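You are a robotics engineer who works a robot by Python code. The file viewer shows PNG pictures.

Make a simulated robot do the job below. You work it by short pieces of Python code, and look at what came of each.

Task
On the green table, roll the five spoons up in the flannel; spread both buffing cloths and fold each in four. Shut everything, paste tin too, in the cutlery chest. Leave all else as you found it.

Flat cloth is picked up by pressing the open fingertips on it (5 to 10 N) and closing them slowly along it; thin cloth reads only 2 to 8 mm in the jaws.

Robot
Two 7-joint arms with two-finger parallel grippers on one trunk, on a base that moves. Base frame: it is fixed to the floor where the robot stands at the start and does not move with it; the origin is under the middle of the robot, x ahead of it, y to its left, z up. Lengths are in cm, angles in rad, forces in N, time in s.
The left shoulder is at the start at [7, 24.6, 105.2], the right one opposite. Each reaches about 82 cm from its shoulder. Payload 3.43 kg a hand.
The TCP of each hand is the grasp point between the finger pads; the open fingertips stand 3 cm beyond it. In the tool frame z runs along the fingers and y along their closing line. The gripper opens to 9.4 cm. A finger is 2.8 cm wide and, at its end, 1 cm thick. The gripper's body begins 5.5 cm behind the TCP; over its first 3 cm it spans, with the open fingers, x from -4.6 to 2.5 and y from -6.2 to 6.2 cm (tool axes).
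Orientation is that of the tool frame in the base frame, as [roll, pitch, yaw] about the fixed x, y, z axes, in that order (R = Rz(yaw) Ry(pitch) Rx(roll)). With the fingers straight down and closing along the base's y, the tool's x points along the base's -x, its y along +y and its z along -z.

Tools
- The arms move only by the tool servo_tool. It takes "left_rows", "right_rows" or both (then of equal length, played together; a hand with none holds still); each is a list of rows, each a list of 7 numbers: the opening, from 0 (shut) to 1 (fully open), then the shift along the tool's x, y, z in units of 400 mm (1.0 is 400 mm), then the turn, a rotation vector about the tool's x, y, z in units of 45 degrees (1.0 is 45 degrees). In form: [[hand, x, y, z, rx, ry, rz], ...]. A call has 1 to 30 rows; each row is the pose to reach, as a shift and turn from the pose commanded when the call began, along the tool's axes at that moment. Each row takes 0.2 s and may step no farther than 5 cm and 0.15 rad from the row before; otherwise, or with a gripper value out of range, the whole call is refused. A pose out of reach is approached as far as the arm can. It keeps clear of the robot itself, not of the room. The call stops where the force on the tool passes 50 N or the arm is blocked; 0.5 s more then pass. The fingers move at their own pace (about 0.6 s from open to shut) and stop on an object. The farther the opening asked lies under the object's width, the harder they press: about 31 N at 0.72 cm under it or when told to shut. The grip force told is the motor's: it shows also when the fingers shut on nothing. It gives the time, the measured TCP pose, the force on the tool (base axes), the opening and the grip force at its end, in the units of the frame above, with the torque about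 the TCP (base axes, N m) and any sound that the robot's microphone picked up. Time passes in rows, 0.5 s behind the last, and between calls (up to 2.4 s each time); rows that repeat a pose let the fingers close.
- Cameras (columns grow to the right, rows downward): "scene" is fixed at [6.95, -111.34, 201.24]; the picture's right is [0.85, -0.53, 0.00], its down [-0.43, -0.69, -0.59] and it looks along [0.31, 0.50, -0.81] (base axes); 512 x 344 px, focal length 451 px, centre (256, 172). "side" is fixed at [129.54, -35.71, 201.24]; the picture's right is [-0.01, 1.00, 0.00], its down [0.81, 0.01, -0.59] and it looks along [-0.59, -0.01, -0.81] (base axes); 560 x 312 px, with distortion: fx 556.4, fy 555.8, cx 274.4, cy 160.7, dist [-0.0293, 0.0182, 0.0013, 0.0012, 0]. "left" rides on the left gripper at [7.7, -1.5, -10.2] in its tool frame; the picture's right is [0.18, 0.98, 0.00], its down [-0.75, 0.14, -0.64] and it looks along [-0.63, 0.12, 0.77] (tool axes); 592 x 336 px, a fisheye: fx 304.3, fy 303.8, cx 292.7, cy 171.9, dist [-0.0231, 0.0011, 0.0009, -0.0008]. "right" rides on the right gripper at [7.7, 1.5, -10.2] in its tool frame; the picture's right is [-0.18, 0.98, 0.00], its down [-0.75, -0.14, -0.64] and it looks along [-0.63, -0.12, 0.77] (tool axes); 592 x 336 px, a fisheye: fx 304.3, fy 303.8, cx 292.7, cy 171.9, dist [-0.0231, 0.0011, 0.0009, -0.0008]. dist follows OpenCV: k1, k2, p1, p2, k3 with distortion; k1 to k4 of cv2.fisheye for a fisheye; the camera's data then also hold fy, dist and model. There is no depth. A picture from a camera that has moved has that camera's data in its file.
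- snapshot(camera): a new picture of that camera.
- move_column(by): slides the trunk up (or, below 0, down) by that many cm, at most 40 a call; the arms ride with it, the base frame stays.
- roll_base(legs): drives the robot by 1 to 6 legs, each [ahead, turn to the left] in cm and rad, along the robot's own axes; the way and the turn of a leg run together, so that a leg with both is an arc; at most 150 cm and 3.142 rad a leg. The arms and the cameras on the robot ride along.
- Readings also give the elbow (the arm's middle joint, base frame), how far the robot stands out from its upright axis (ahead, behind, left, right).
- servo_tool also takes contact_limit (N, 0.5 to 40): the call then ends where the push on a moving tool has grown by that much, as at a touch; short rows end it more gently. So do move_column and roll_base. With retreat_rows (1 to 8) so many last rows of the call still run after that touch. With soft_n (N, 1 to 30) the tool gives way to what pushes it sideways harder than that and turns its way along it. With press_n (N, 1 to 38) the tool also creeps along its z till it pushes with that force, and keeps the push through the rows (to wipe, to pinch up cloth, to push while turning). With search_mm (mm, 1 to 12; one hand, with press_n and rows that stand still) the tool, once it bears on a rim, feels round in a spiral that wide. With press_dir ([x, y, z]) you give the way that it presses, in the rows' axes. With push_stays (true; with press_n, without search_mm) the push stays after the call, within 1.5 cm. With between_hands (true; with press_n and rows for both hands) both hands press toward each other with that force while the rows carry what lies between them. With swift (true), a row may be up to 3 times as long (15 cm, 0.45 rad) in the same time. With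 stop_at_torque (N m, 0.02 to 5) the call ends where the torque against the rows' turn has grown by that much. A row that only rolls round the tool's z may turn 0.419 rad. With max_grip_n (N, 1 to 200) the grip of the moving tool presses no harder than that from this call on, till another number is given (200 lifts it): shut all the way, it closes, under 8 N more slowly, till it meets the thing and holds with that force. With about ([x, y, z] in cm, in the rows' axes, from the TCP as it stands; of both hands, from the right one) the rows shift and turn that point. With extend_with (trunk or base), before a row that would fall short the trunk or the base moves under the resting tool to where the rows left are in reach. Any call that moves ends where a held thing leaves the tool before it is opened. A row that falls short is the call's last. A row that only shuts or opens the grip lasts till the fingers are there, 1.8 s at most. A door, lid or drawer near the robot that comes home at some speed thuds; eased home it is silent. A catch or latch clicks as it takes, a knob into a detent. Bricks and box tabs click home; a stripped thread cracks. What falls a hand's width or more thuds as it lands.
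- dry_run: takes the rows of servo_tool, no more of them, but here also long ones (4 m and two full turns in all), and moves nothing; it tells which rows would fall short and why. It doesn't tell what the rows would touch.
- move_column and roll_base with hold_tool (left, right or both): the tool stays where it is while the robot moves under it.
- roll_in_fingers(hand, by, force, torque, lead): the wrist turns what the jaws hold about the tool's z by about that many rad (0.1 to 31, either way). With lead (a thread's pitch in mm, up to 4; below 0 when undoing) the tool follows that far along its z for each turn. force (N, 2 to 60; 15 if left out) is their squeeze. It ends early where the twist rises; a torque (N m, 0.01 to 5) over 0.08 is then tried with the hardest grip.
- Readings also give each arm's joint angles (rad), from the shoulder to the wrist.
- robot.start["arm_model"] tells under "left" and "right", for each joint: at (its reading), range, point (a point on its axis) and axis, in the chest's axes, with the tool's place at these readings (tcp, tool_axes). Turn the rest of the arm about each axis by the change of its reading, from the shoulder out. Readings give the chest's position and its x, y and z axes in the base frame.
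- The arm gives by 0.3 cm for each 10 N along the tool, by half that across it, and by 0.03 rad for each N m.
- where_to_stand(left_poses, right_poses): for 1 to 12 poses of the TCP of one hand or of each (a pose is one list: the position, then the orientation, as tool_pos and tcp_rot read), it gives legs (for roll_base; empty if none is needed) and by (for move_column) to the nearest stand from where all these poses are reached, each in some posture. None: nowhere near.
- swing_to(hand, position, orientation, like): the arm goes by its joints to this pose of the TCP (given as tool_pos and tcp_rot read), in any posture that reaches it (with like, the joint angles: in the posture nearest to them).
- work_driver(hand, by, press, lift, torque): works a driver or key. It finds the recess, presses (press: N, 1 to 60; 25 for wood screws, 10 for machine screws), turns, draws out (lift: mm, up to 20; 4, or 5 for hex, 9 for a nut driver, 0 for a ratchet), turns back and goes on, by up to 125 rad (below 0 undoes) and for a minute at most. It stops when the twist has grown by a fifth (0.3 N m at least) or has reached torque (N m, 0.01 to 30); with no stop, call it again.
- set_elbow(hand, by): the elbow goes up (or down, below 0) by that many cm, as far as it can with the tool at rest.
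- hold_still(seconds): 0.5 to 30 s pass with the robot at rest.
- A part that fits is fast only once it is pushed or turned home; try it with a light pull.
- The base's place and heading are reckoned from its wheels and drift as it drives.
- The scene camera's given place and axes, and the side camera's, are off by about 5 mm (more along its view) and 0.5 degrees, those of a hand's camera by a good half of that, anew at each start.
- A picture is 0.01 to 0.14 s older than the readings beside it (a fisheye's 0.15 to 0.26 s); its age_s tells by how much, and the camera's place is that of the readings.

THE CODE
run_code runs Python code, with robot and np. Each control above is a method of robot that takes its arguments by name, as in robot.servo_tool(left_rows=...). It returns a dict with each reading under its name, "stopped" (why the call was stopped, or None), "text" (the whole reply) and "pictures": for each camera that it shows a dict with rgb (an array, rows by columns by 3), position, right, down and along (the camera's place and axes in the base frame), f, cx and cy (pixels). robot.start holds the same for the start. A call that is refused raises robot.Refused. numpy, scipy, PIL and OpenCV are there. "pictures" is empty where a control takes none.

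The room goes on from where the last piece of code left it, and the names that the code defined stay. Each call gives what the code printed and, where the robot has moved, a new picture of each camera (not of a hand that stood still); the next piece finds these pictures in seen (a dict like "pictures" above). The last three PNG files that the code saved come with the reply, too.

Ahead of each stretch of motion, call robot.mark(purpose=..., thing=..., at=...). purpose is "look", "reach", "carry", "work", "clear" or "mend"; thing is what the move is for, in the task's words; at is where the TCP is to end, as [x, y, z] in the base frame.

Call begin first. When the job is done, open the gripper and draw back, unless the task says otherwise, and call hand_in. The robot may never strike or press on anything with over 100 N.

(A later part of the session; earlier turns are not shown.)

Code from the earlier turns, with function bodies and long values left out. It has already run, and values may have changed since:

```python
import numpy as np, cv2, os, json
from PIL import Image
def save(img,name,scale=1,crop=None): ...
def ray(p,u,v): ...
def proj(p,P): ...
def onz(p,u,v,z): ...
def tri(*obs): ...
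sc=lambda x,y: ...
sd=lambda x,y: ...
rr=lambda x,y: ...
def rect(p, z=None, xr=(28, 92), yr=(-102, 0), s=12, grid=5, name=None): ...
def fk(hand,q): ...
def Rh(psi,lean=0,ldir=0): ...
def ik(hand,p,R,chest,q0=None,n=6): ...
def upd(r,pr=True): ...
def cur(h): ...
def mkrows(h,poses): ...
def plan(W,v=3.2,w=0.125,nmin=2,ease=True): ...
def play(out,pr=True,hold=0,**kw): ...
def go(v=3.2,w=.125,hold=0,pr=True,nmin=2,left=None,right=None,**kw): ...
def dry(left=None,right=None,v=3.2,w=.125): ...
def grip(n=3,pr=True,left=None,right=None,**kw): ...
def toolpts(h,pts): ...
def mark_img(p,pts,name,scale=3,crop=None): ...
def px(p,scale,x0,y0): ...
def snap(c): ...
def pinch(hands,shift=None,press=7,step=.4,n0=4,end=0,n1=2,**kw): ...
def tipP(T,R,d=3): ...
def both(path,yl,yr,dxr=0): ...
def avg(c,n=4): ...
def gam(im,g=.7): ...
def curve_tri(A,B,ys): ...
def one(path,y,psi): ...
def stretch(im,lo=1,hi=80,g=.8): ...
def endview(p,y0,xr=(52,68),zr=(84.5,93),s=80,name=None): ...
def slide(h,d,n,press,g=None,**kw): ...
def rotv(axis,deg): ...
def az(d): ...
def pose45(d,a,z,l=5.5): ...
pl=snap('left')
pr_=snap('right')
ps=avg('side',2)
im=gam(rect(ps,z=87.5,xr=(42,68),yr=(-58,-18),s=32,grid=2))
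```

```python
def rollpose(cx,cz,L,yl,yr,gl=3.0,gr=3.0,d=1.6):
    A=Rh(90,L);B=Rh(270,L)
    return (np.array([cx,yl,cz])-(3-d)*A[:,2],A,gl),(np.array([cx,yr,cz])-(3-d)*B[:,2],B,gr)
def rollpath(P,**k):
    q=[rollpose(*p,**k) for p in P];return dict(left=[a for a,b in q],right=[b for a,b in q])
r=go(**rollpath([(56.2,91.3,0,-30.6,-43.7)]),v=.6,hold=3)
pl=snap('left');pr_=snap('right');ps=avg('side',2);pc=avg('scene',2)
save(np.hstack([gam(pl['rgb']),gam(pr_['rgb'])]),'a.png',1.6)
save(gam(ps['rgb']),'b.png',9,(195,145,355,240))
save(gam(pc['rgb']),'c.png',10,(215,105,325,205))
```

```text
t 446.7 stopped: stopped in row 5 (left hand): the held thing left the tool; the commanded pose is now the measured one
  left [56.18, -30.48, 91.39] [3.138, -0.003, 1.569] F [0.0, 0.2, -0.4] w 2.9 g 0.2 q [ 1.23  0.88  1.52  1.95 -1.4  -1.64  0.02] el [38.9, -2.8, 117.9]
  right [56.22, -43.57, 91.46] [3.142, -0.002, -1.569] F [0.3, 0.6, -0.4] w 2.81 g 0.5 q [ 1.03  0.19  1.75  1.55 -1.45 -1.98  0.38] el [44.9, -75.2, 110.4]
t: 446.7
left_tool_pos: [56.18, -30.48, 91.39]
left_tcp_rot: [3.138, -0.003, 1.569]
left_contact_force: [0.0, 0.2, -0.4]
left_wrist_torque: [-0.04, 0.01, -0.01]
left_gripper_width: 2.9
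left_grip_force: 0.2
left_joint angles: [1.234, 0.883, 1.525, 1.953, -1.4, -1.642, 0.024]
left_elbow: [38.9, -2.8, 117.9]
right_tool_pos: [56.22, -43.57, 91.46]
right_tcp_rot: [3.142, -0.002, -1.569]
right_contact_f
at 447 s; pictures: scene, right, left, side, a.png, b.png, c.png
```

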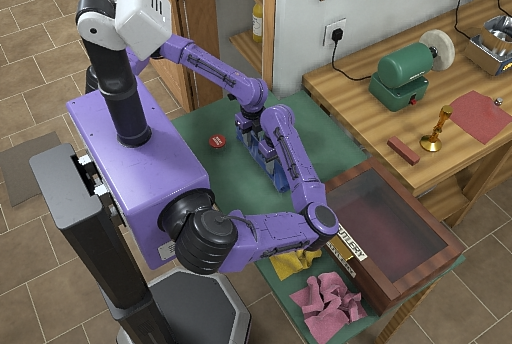

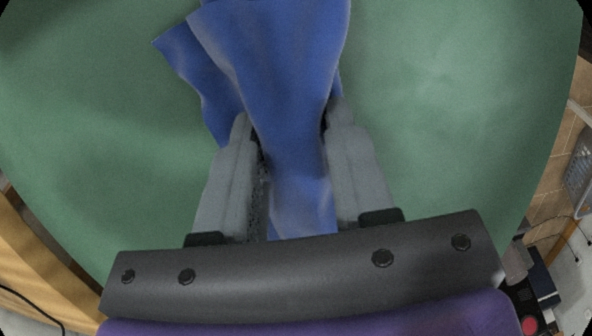

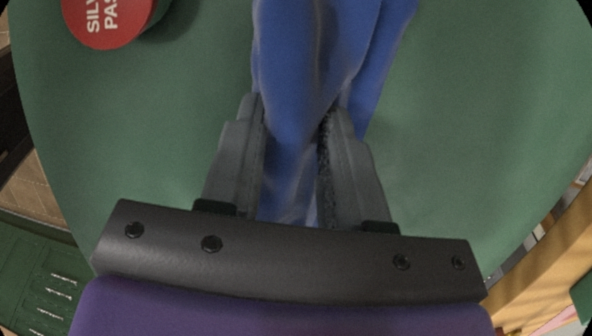

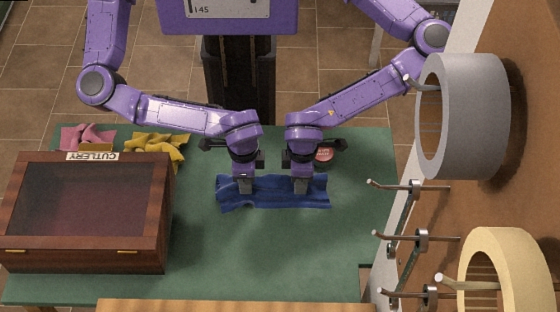

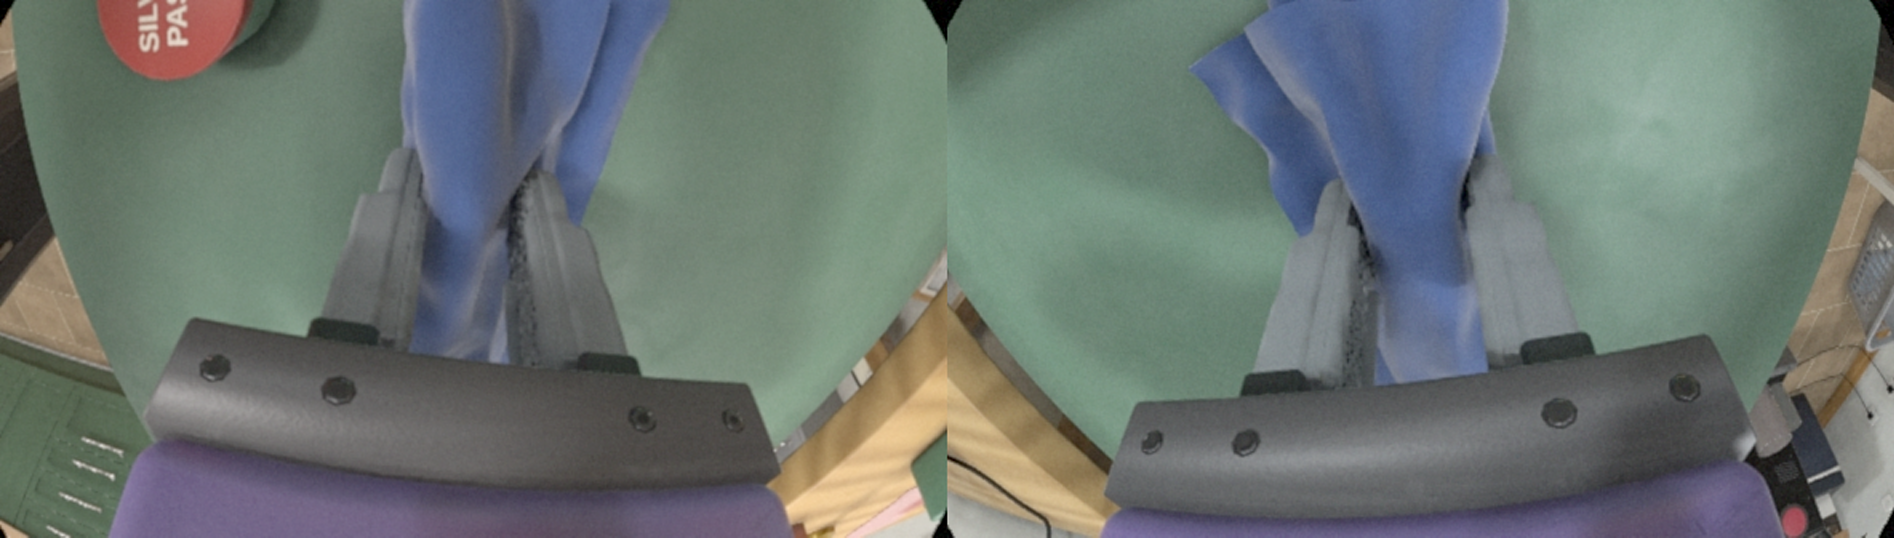

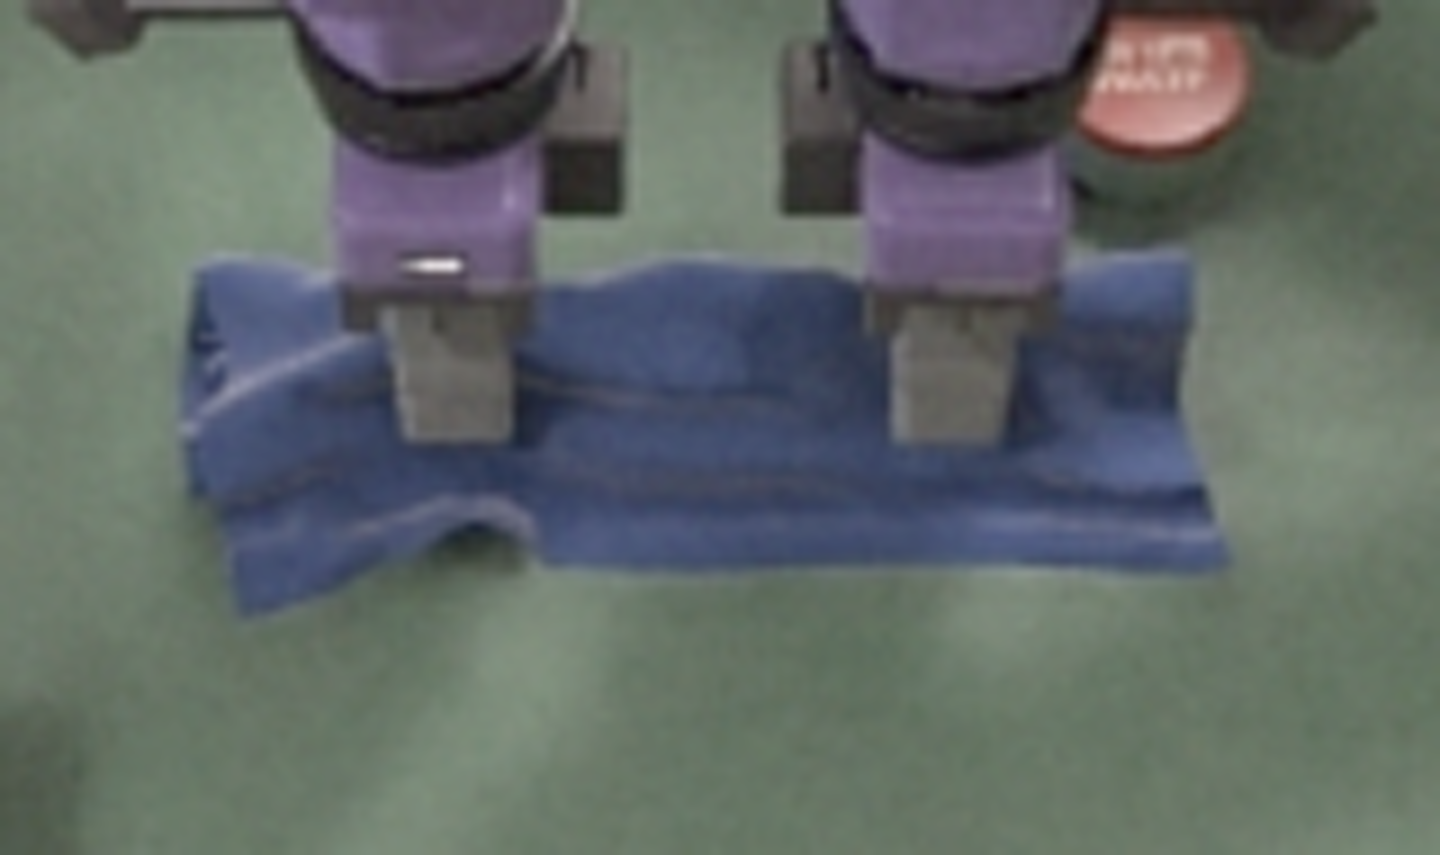

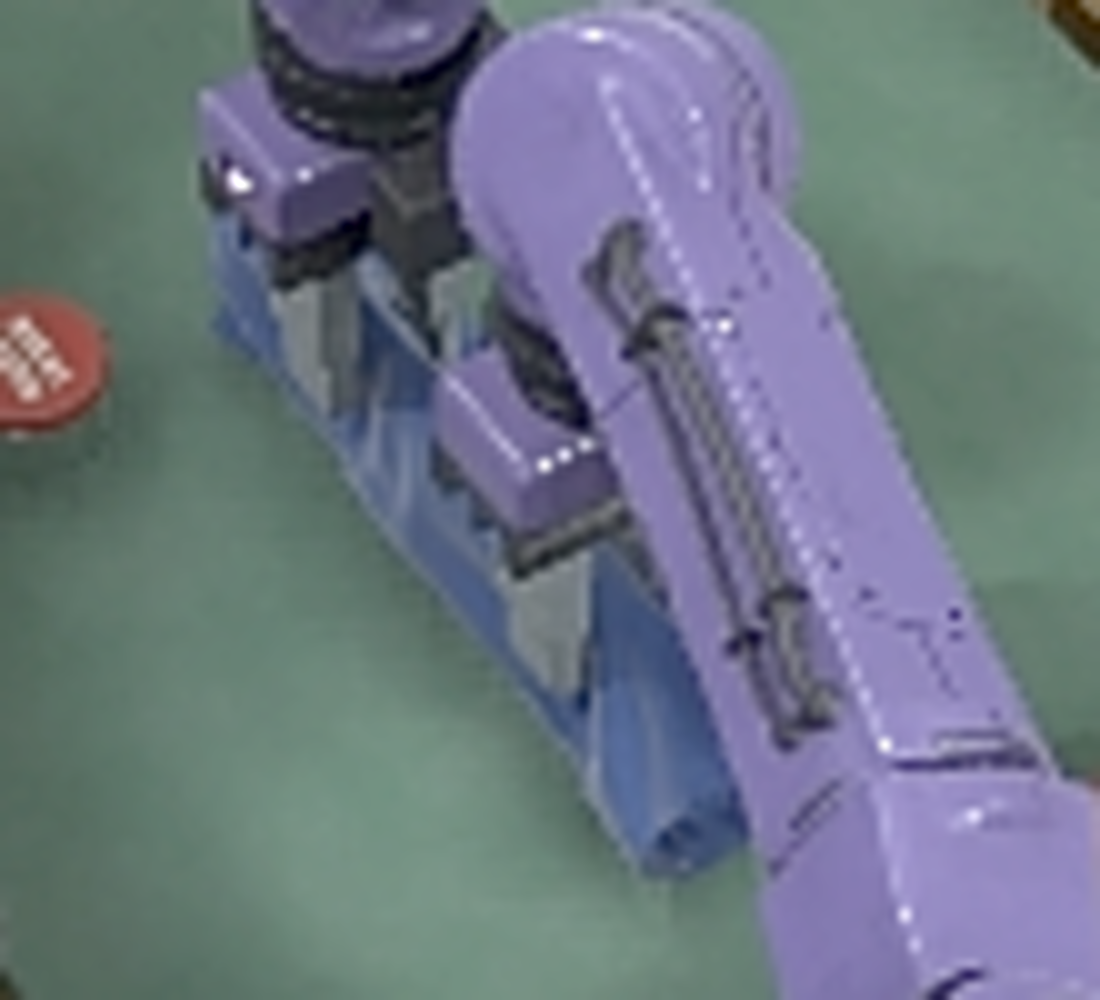

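```python
robot.mark(purpose='carry',thing='flannel roll, slid aside',at=[67,-30.5,89.8])
grip(3,left=5.6,right=5.8,pr=False,max_grip_n=200)
r=go(left=[([56.2,-30.5,89.85],Rh(90),5.6)],right=[([56.4,-43.6,89.85],Rh(270),5.8)],v=.8,hold=1)
W=dict(left=[([58,-30.5,89.8],Rh(90),5.3),([67.3,-30.5,89.8],Rh(90),5.3)],right=[([58.1,-43.6,89.8],Rh(270),5.4),([67.3,-43.6,89.8],Rh(270),5.4)])
d=dry(**W)
r=go(**W,v=1.2,hold=1)
pl=snap('left');pr_=snap('right');ps=avg('side',2);pc=avg('scene',2)
save(np.hstack([gam(pl['rgb']),gam(pr_['rgb'])]),'a.png',1.6)
im=gam(rect(ps,z=87.5,xr=(54,80),yr=(-58,-18),s=32,grid=2));Image.fromarray(im).save('b.png')
```

```text
t 449.1 stopped: None
  left [56.17, -30.52, 89.86] [3.138, -0.003, 1.569] F [0.0, 0.1, 0.2] w 5.59 g 0.1 q [ 1.21  0.87  1.51  1.93 -1.44 -1.61  0.01] el [38.9, -3.0, 117.4]
  right [56.36, -43.59, 89.92] [3.14, -0.002, -1.569] F [0.2, 0.4, 1.2] w 5.82 g 0.2 q [ 1.01  0.19  1.74  1.52 -1.49 -1.94  0.35] el [44.7, -75.0, 109.9]
5 rows; every row is in reach
t 451.8 stopped: None
  left [67.27, -30.48, 89.78] [-3.136, 0.005, 1.569] F [-1.1, 0.1, 0.4] w 5.31 g 0.3 q [ 1.24  0.63  1.58  1.44 -1.32 -1.61 -0.27] el [43.2, -8.5, 116.8]
  right [67.3, -43.63, 89.81] [3.14, -0.002, -1.569] F [-0.5, 1.0, 0.3] w 5.31 g 0.3 q [ 1.1  -0.01  1.83  0.98 -1.53 -1.83 -0.05] el [45.9, -69.2, 112.4]
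at 452 s; pictures: scene, right, left, side, a.png, b.png
```

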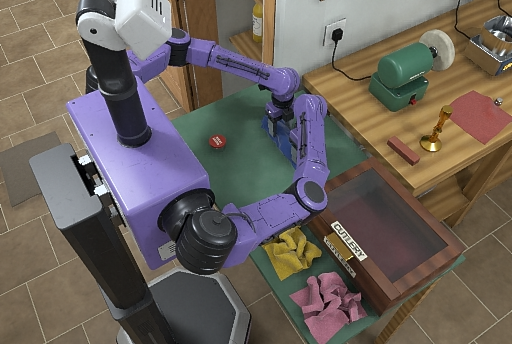

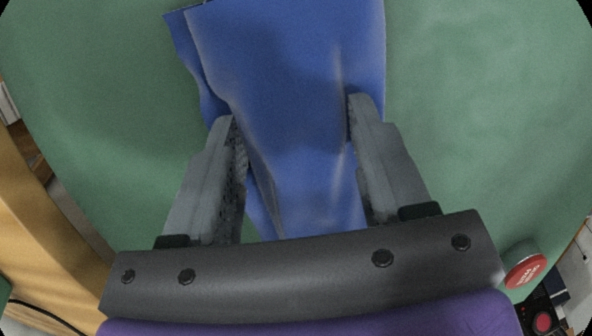

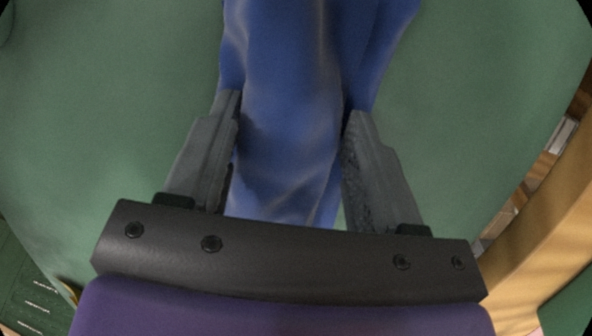

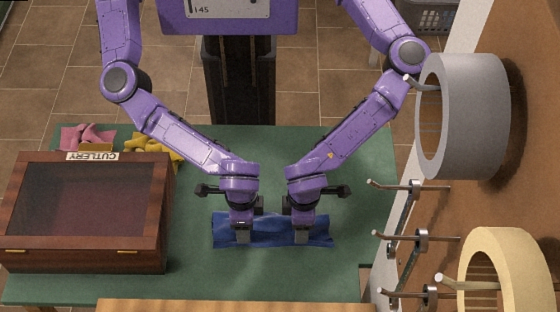

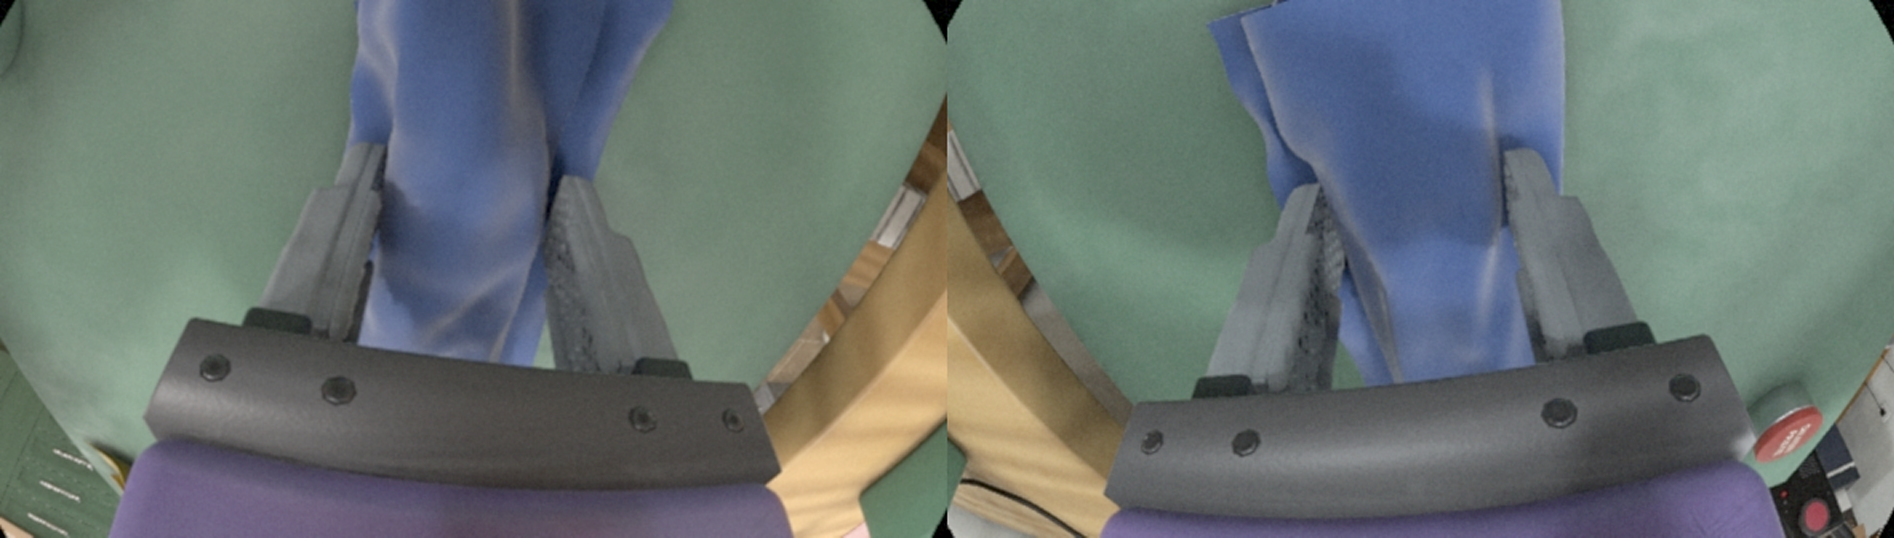

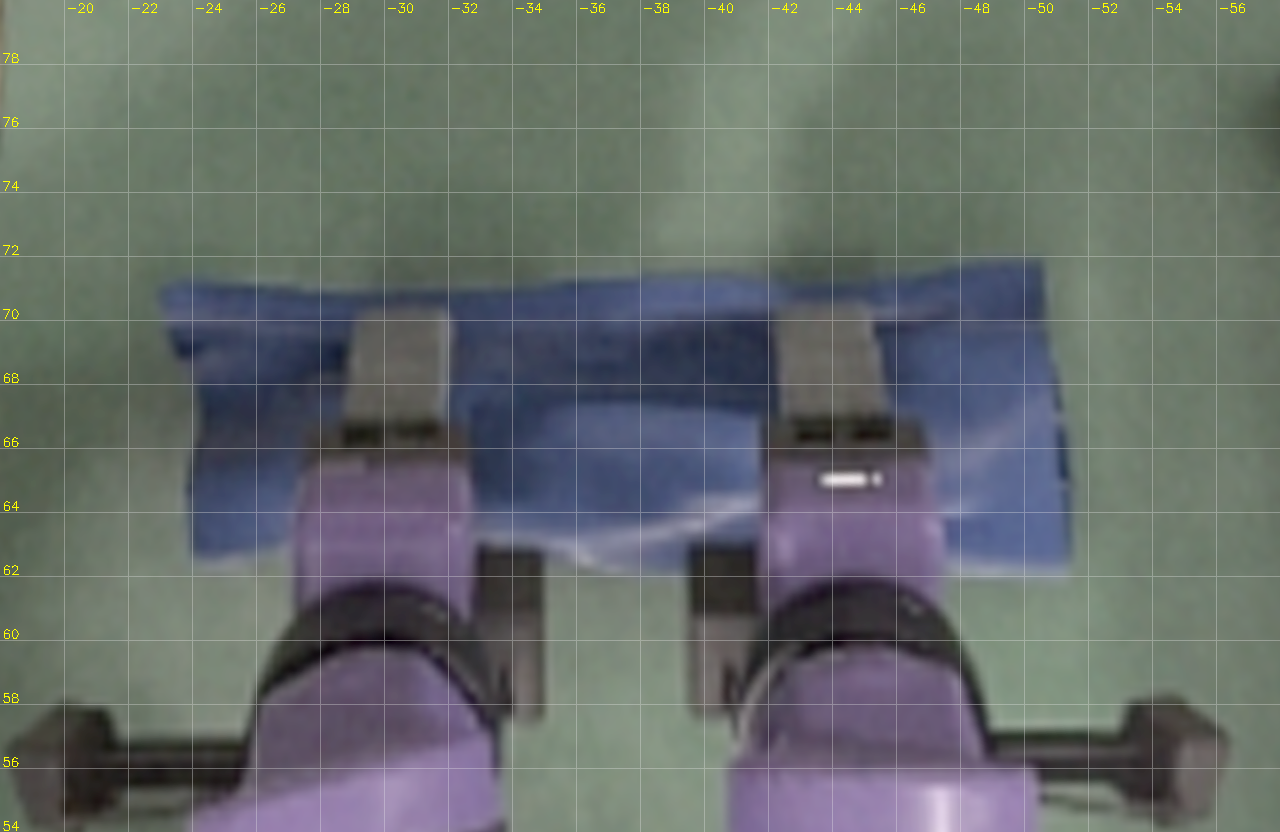

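```python
robot.mark(purpose='clear',thing='flannel roll',at=[48,-36,101])
WL=[([67.2,-30.5,91.2],Rh(90),6.8),([66,-30.8,95.5],Rh(90),6.8),([57,-34,100],Rh(90),4.5),([46,-38,100],Rh(90),3.4)]
WR=[([67.2,-43.6,91.2],Rh(270),6.8),([66,-44.2,95.5],Rh(270),6.8),([57,-50,100.5],Rh(270),4.5),([45,-58,100],Rh(270),3.4)]
d=dry(left=WL,right=WR)
r=go(left=WL,right=WR,v=3.0,hold=1)
pr_=avg('right',3);ps=avg('side',4);pc=avg('scene',4)
im=gam(rect(ps,z=87.5,xr=(54,80),yr=(-58,-18),s=32,grid=2));Image.fromarray(im).save('a.png')
save(gam(pc['rgb']),'b.png',12,(250,85,350,185))
save(pr_['rgb'],'c.png',2.5)
```

```text
12 rows; every row is in reach
t 454.8 stopped: None
  left [46.04, -38.14, 99.92] [3.135, -0.002, 1.573] F [0.1, 0.3, 0.0] w 3.33 g 0.1 q [ 1.46  0.78  1.47  2.31 -1.2  -1.8   0.53] el [41.9, -5.0, 122.2]
  right [44.95, -57.98, 99.84] [-3.138, 0.002, -1.571] F [0.2, 1.1, -0.1] w 3.52 g 0.1 q [ 1.09  0.79  1.79  2.36 -1.18 -2.12  0.67] el [40.1, -91.0, 115.1]
at 455 s; pictures: scene, right, left, side, a.png, b.png, c.png
```

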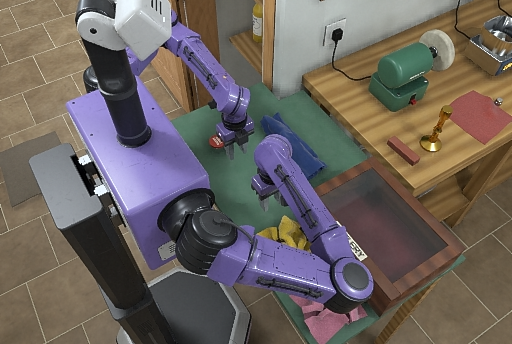

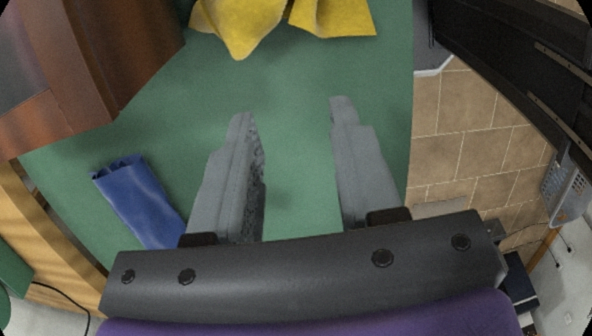

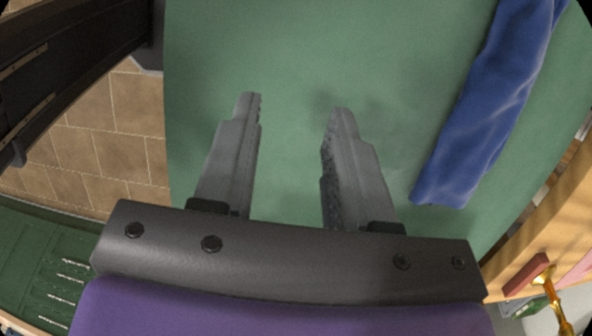

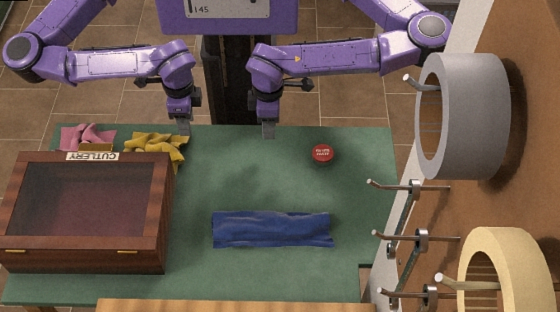

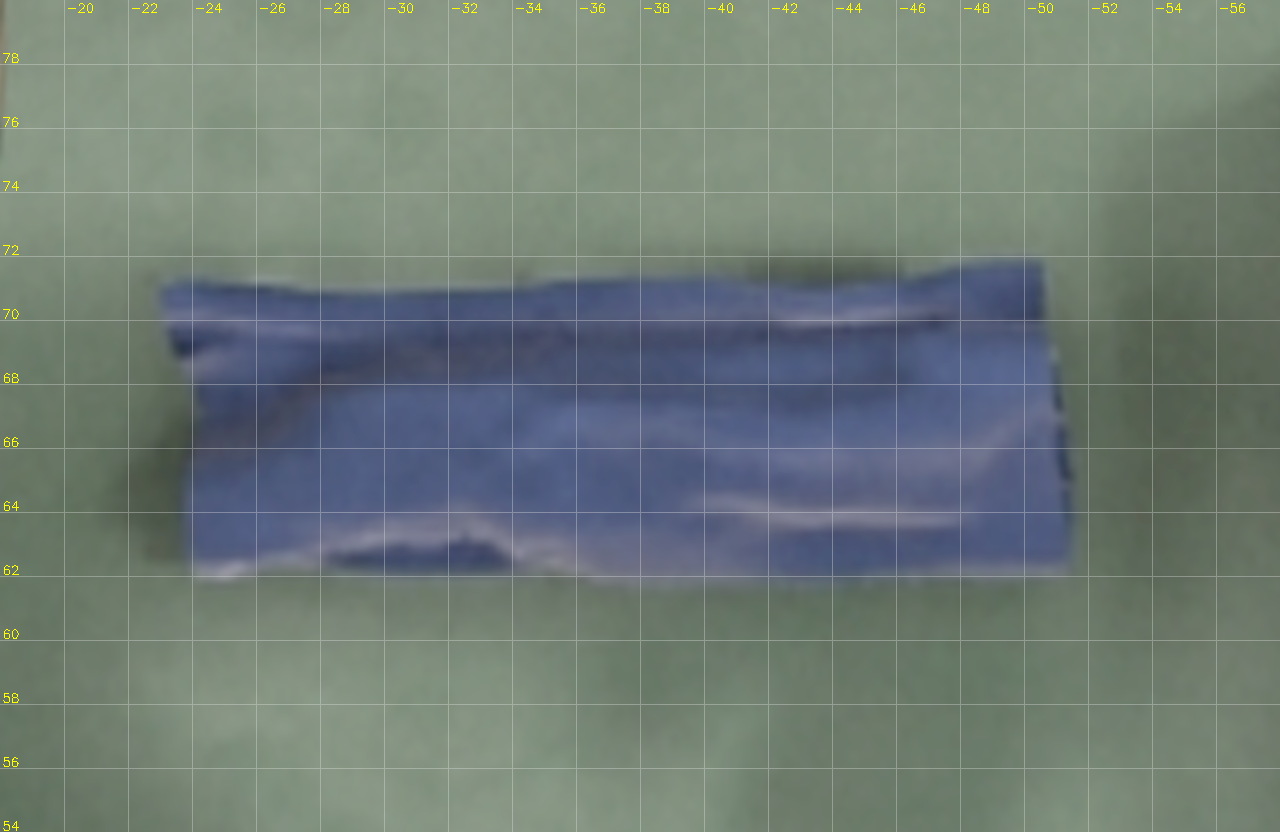

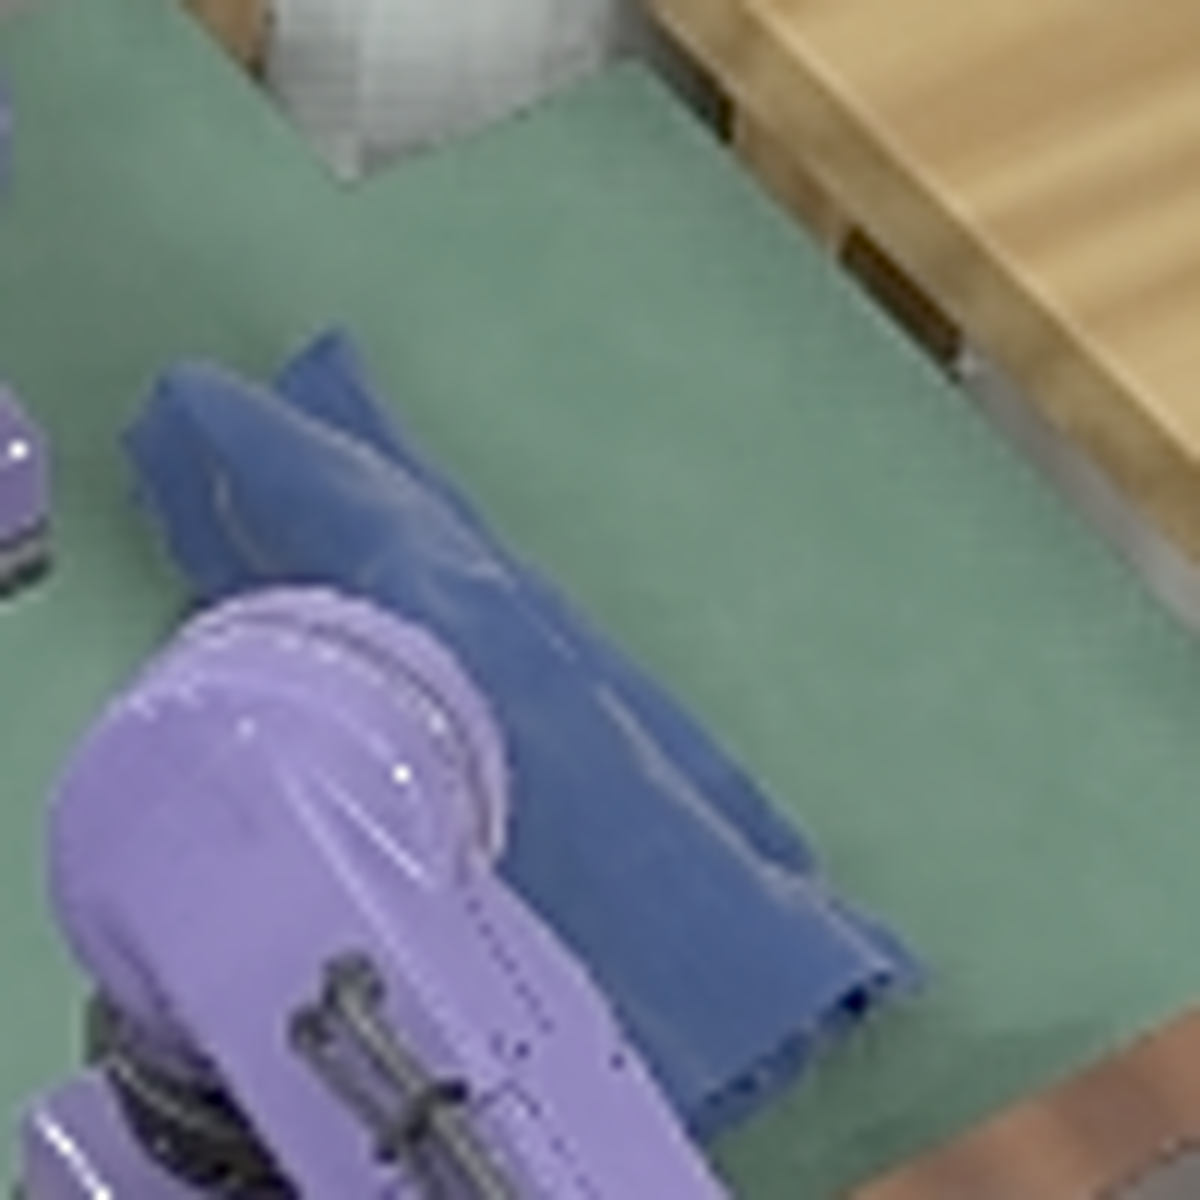

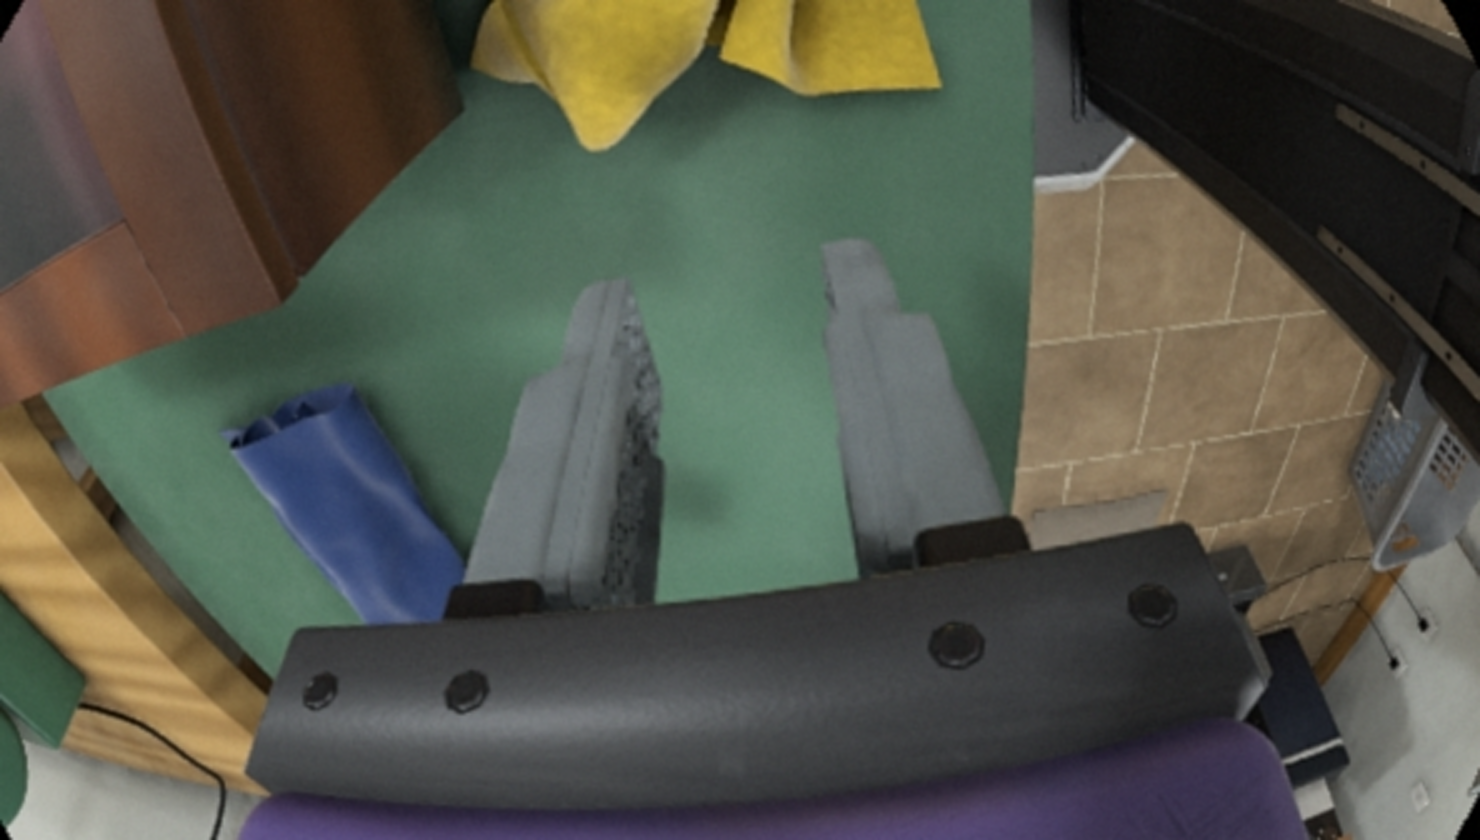

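```python
pr_=avg('right',10)
save(gam(pr_['rgb'],.5),'a.png',16,(80,140,165,205))
def planeview(p,y,xr,zr,s,name):
    H=int((zr[1]-zr[0])*s);W=int((xr[1]-xr[0])*s)
    X=xr[0]+(np.arange(W)+.5)/s;Z=zr[1]-(np.arange(H)+.5)/s
    XX,ZZ=np.meshgrid(X,Z);P=np.stack([XX.ravel(),np.full(XX.size,y),ZZ.ravel()],1)
    uv=proj(p,P).astype(np.float32).reshape(H,W,2)
    im=gam(cv2.remap(np.ascontiguousarray(p['rgb']),uv[...,0],uv[...,1],cv2.INTER_CUBIC),.5).copy()
    for x in np.arange(np.ceil(xr[0]),xr[1],2): cv2.putText(im,'%g'%x,(int((x-xr[0])*s),H-4),0,.5,(255,255,0),1)
    for z in np.arange(np.ceil(zr[0]),zr[1],1): cv2.putText(im,'%g'%z,(2,int((zr[1]-z)*s)),0,.5,(255,255,0),1)
    Image.fromarray(im).save(name)
planeview(pr_,-50.7,(60,75),(84,92),80,'b.png')
```

```text
at 455 s; pictures: a.png, b.png
```

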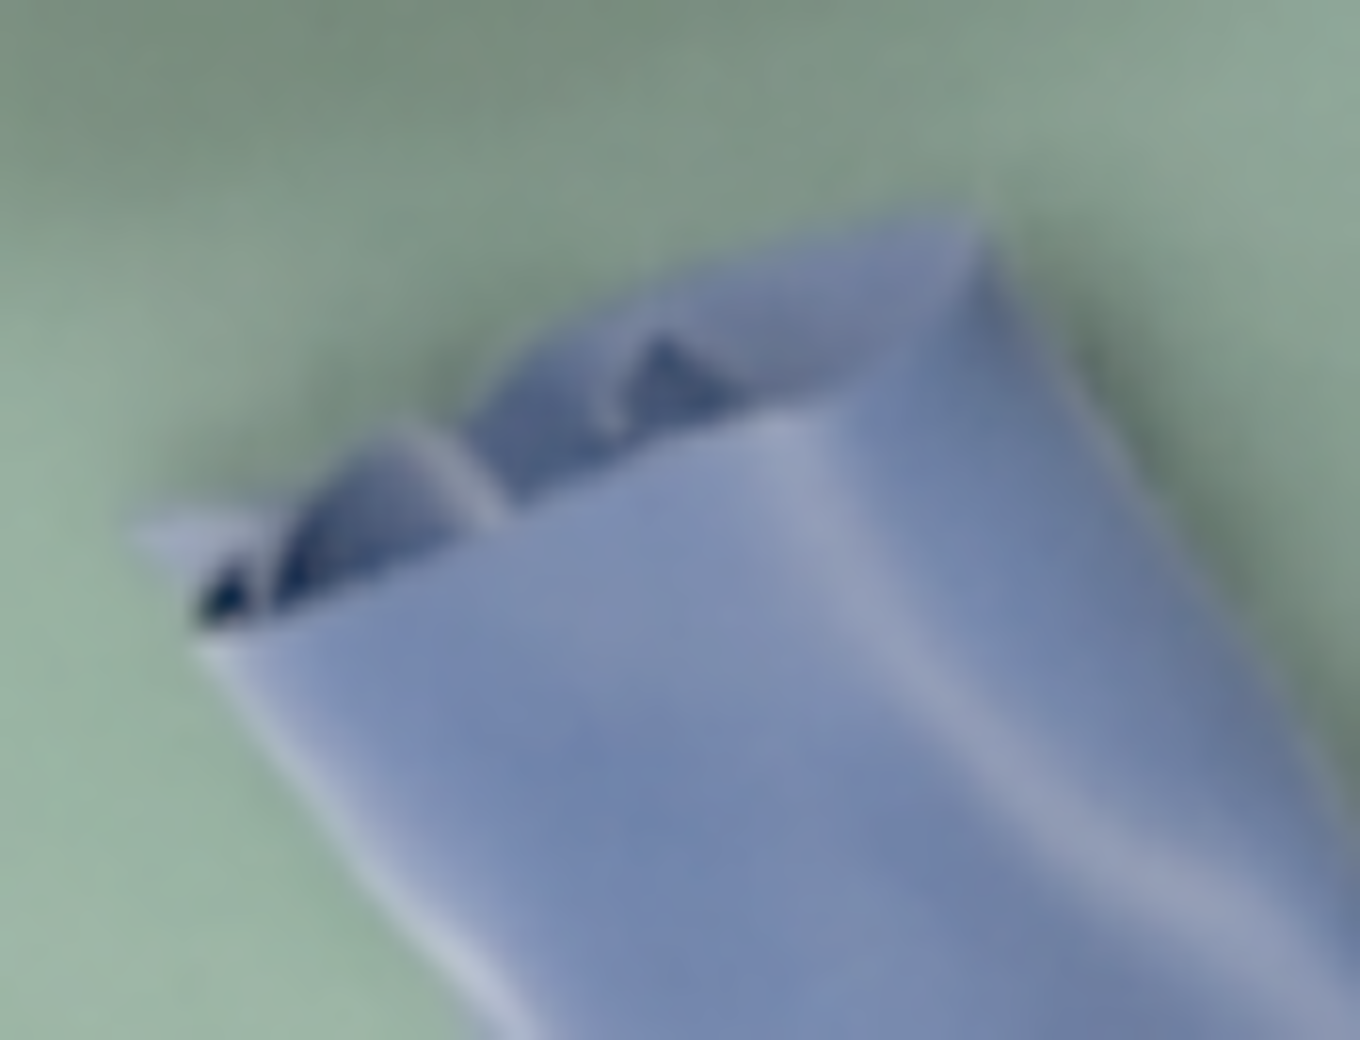

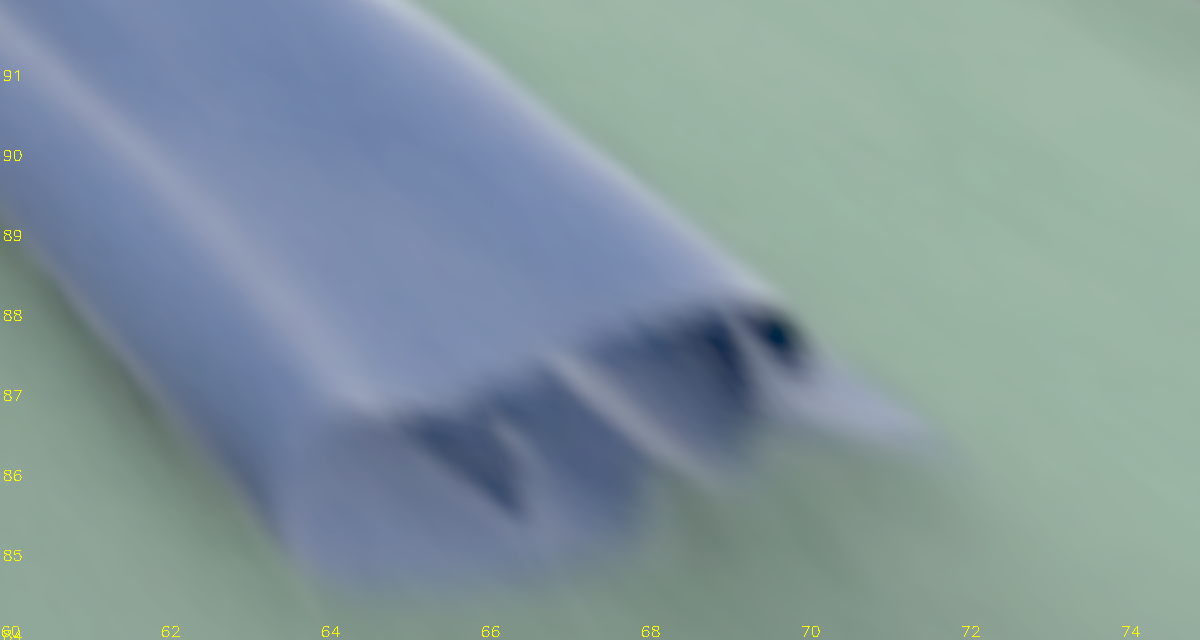

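```python
robot.mark(purpose='reach',thing='yellow buffing cloth',at=[39.5,-60.5,89.1])
r=upd(robot.roll_base(legs=[[0,1.165],[-12.8,0],[0,-1.171]]))
print(r['text'][:1500])
ps=avg('side',4);pc=avg('scene',4);pr_=avg('right',3);pl=avg('left',3)
save(pr_['rgb'],'a.png',2.5);save(pl['rgb'],'b.png',2.5)
save(ps['rgb'],'c.png',8,(40,105,220,200))
```

```text
t 462.0 stopped: None
  left [41.25, -49.88, 99.89] [3.138, 0.0, 1.557] F [-0.5, -0.1, -0.6] w 3.33 g 0.1 q [ 1.44  0.78  1.48  2.31 -1.19 -1.82  0.53] el [37.5, -16.7, 121.7]
  right [39.79, -69.72, 99.82] [-3.14, 0.004, -1.592] F [0.1, 0.4, 0.2] w 3.52 g 0.1 q [ 1.09  0.79  1.79  2.36 -1.18 -2.11  0.67] el [34.4, -102.8, 115.1]
t: 462.0
left_tool_pos: [41.25, -49.88, 99.89]
left_tcp_rot: [3.138, 0.0, 1.557]
left_contact_force: [-0.5, -0.1, -0.6]
left_wrist_torque: [0.01, -0.09, -0.01]
left_gripper_width: 3.33
left_grip_force: 0.1
left_joint angles: [1.44, 0.782, 1.485, 2.311, -1.194, -1.817, 0.534]
left_elbow: [37.5, -16.7, 121.7]
right_tool_pos: [39.79, -69.72, 99.82]
right_tcp_rot: [-3.14, 0.004, -1.592]
right_contact_force: [0.1, 0.4, 0.2]
right_wrist_torque: [-0.01, 0.04, 0.0]
right_gripper_width: 3.52
right_grip_force: 0.1
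right_joint angles: [1.087, 0.792, 1.791, 2.356, -1.18, -2.11, 0.667]
right_elbow: [34.4, -102.8, 115.1]
trunk travel left (down, up): [-82.9, 1.1]
robot x, y, heading: [7.66, -59.24, -0.007]
stands out: [39.0, 27.0, 50.0, 50.0]
chest position: [7.71, -59.28, 124.94]
chest axes: [[1.0, -0.0099, -0.0001], [0.0099, 1.0, -0.0004], [0.0001, 0.0004, 1.0]]
at 462 s; pictures: scene, right, left, side, a.png, b.png, c.png
```

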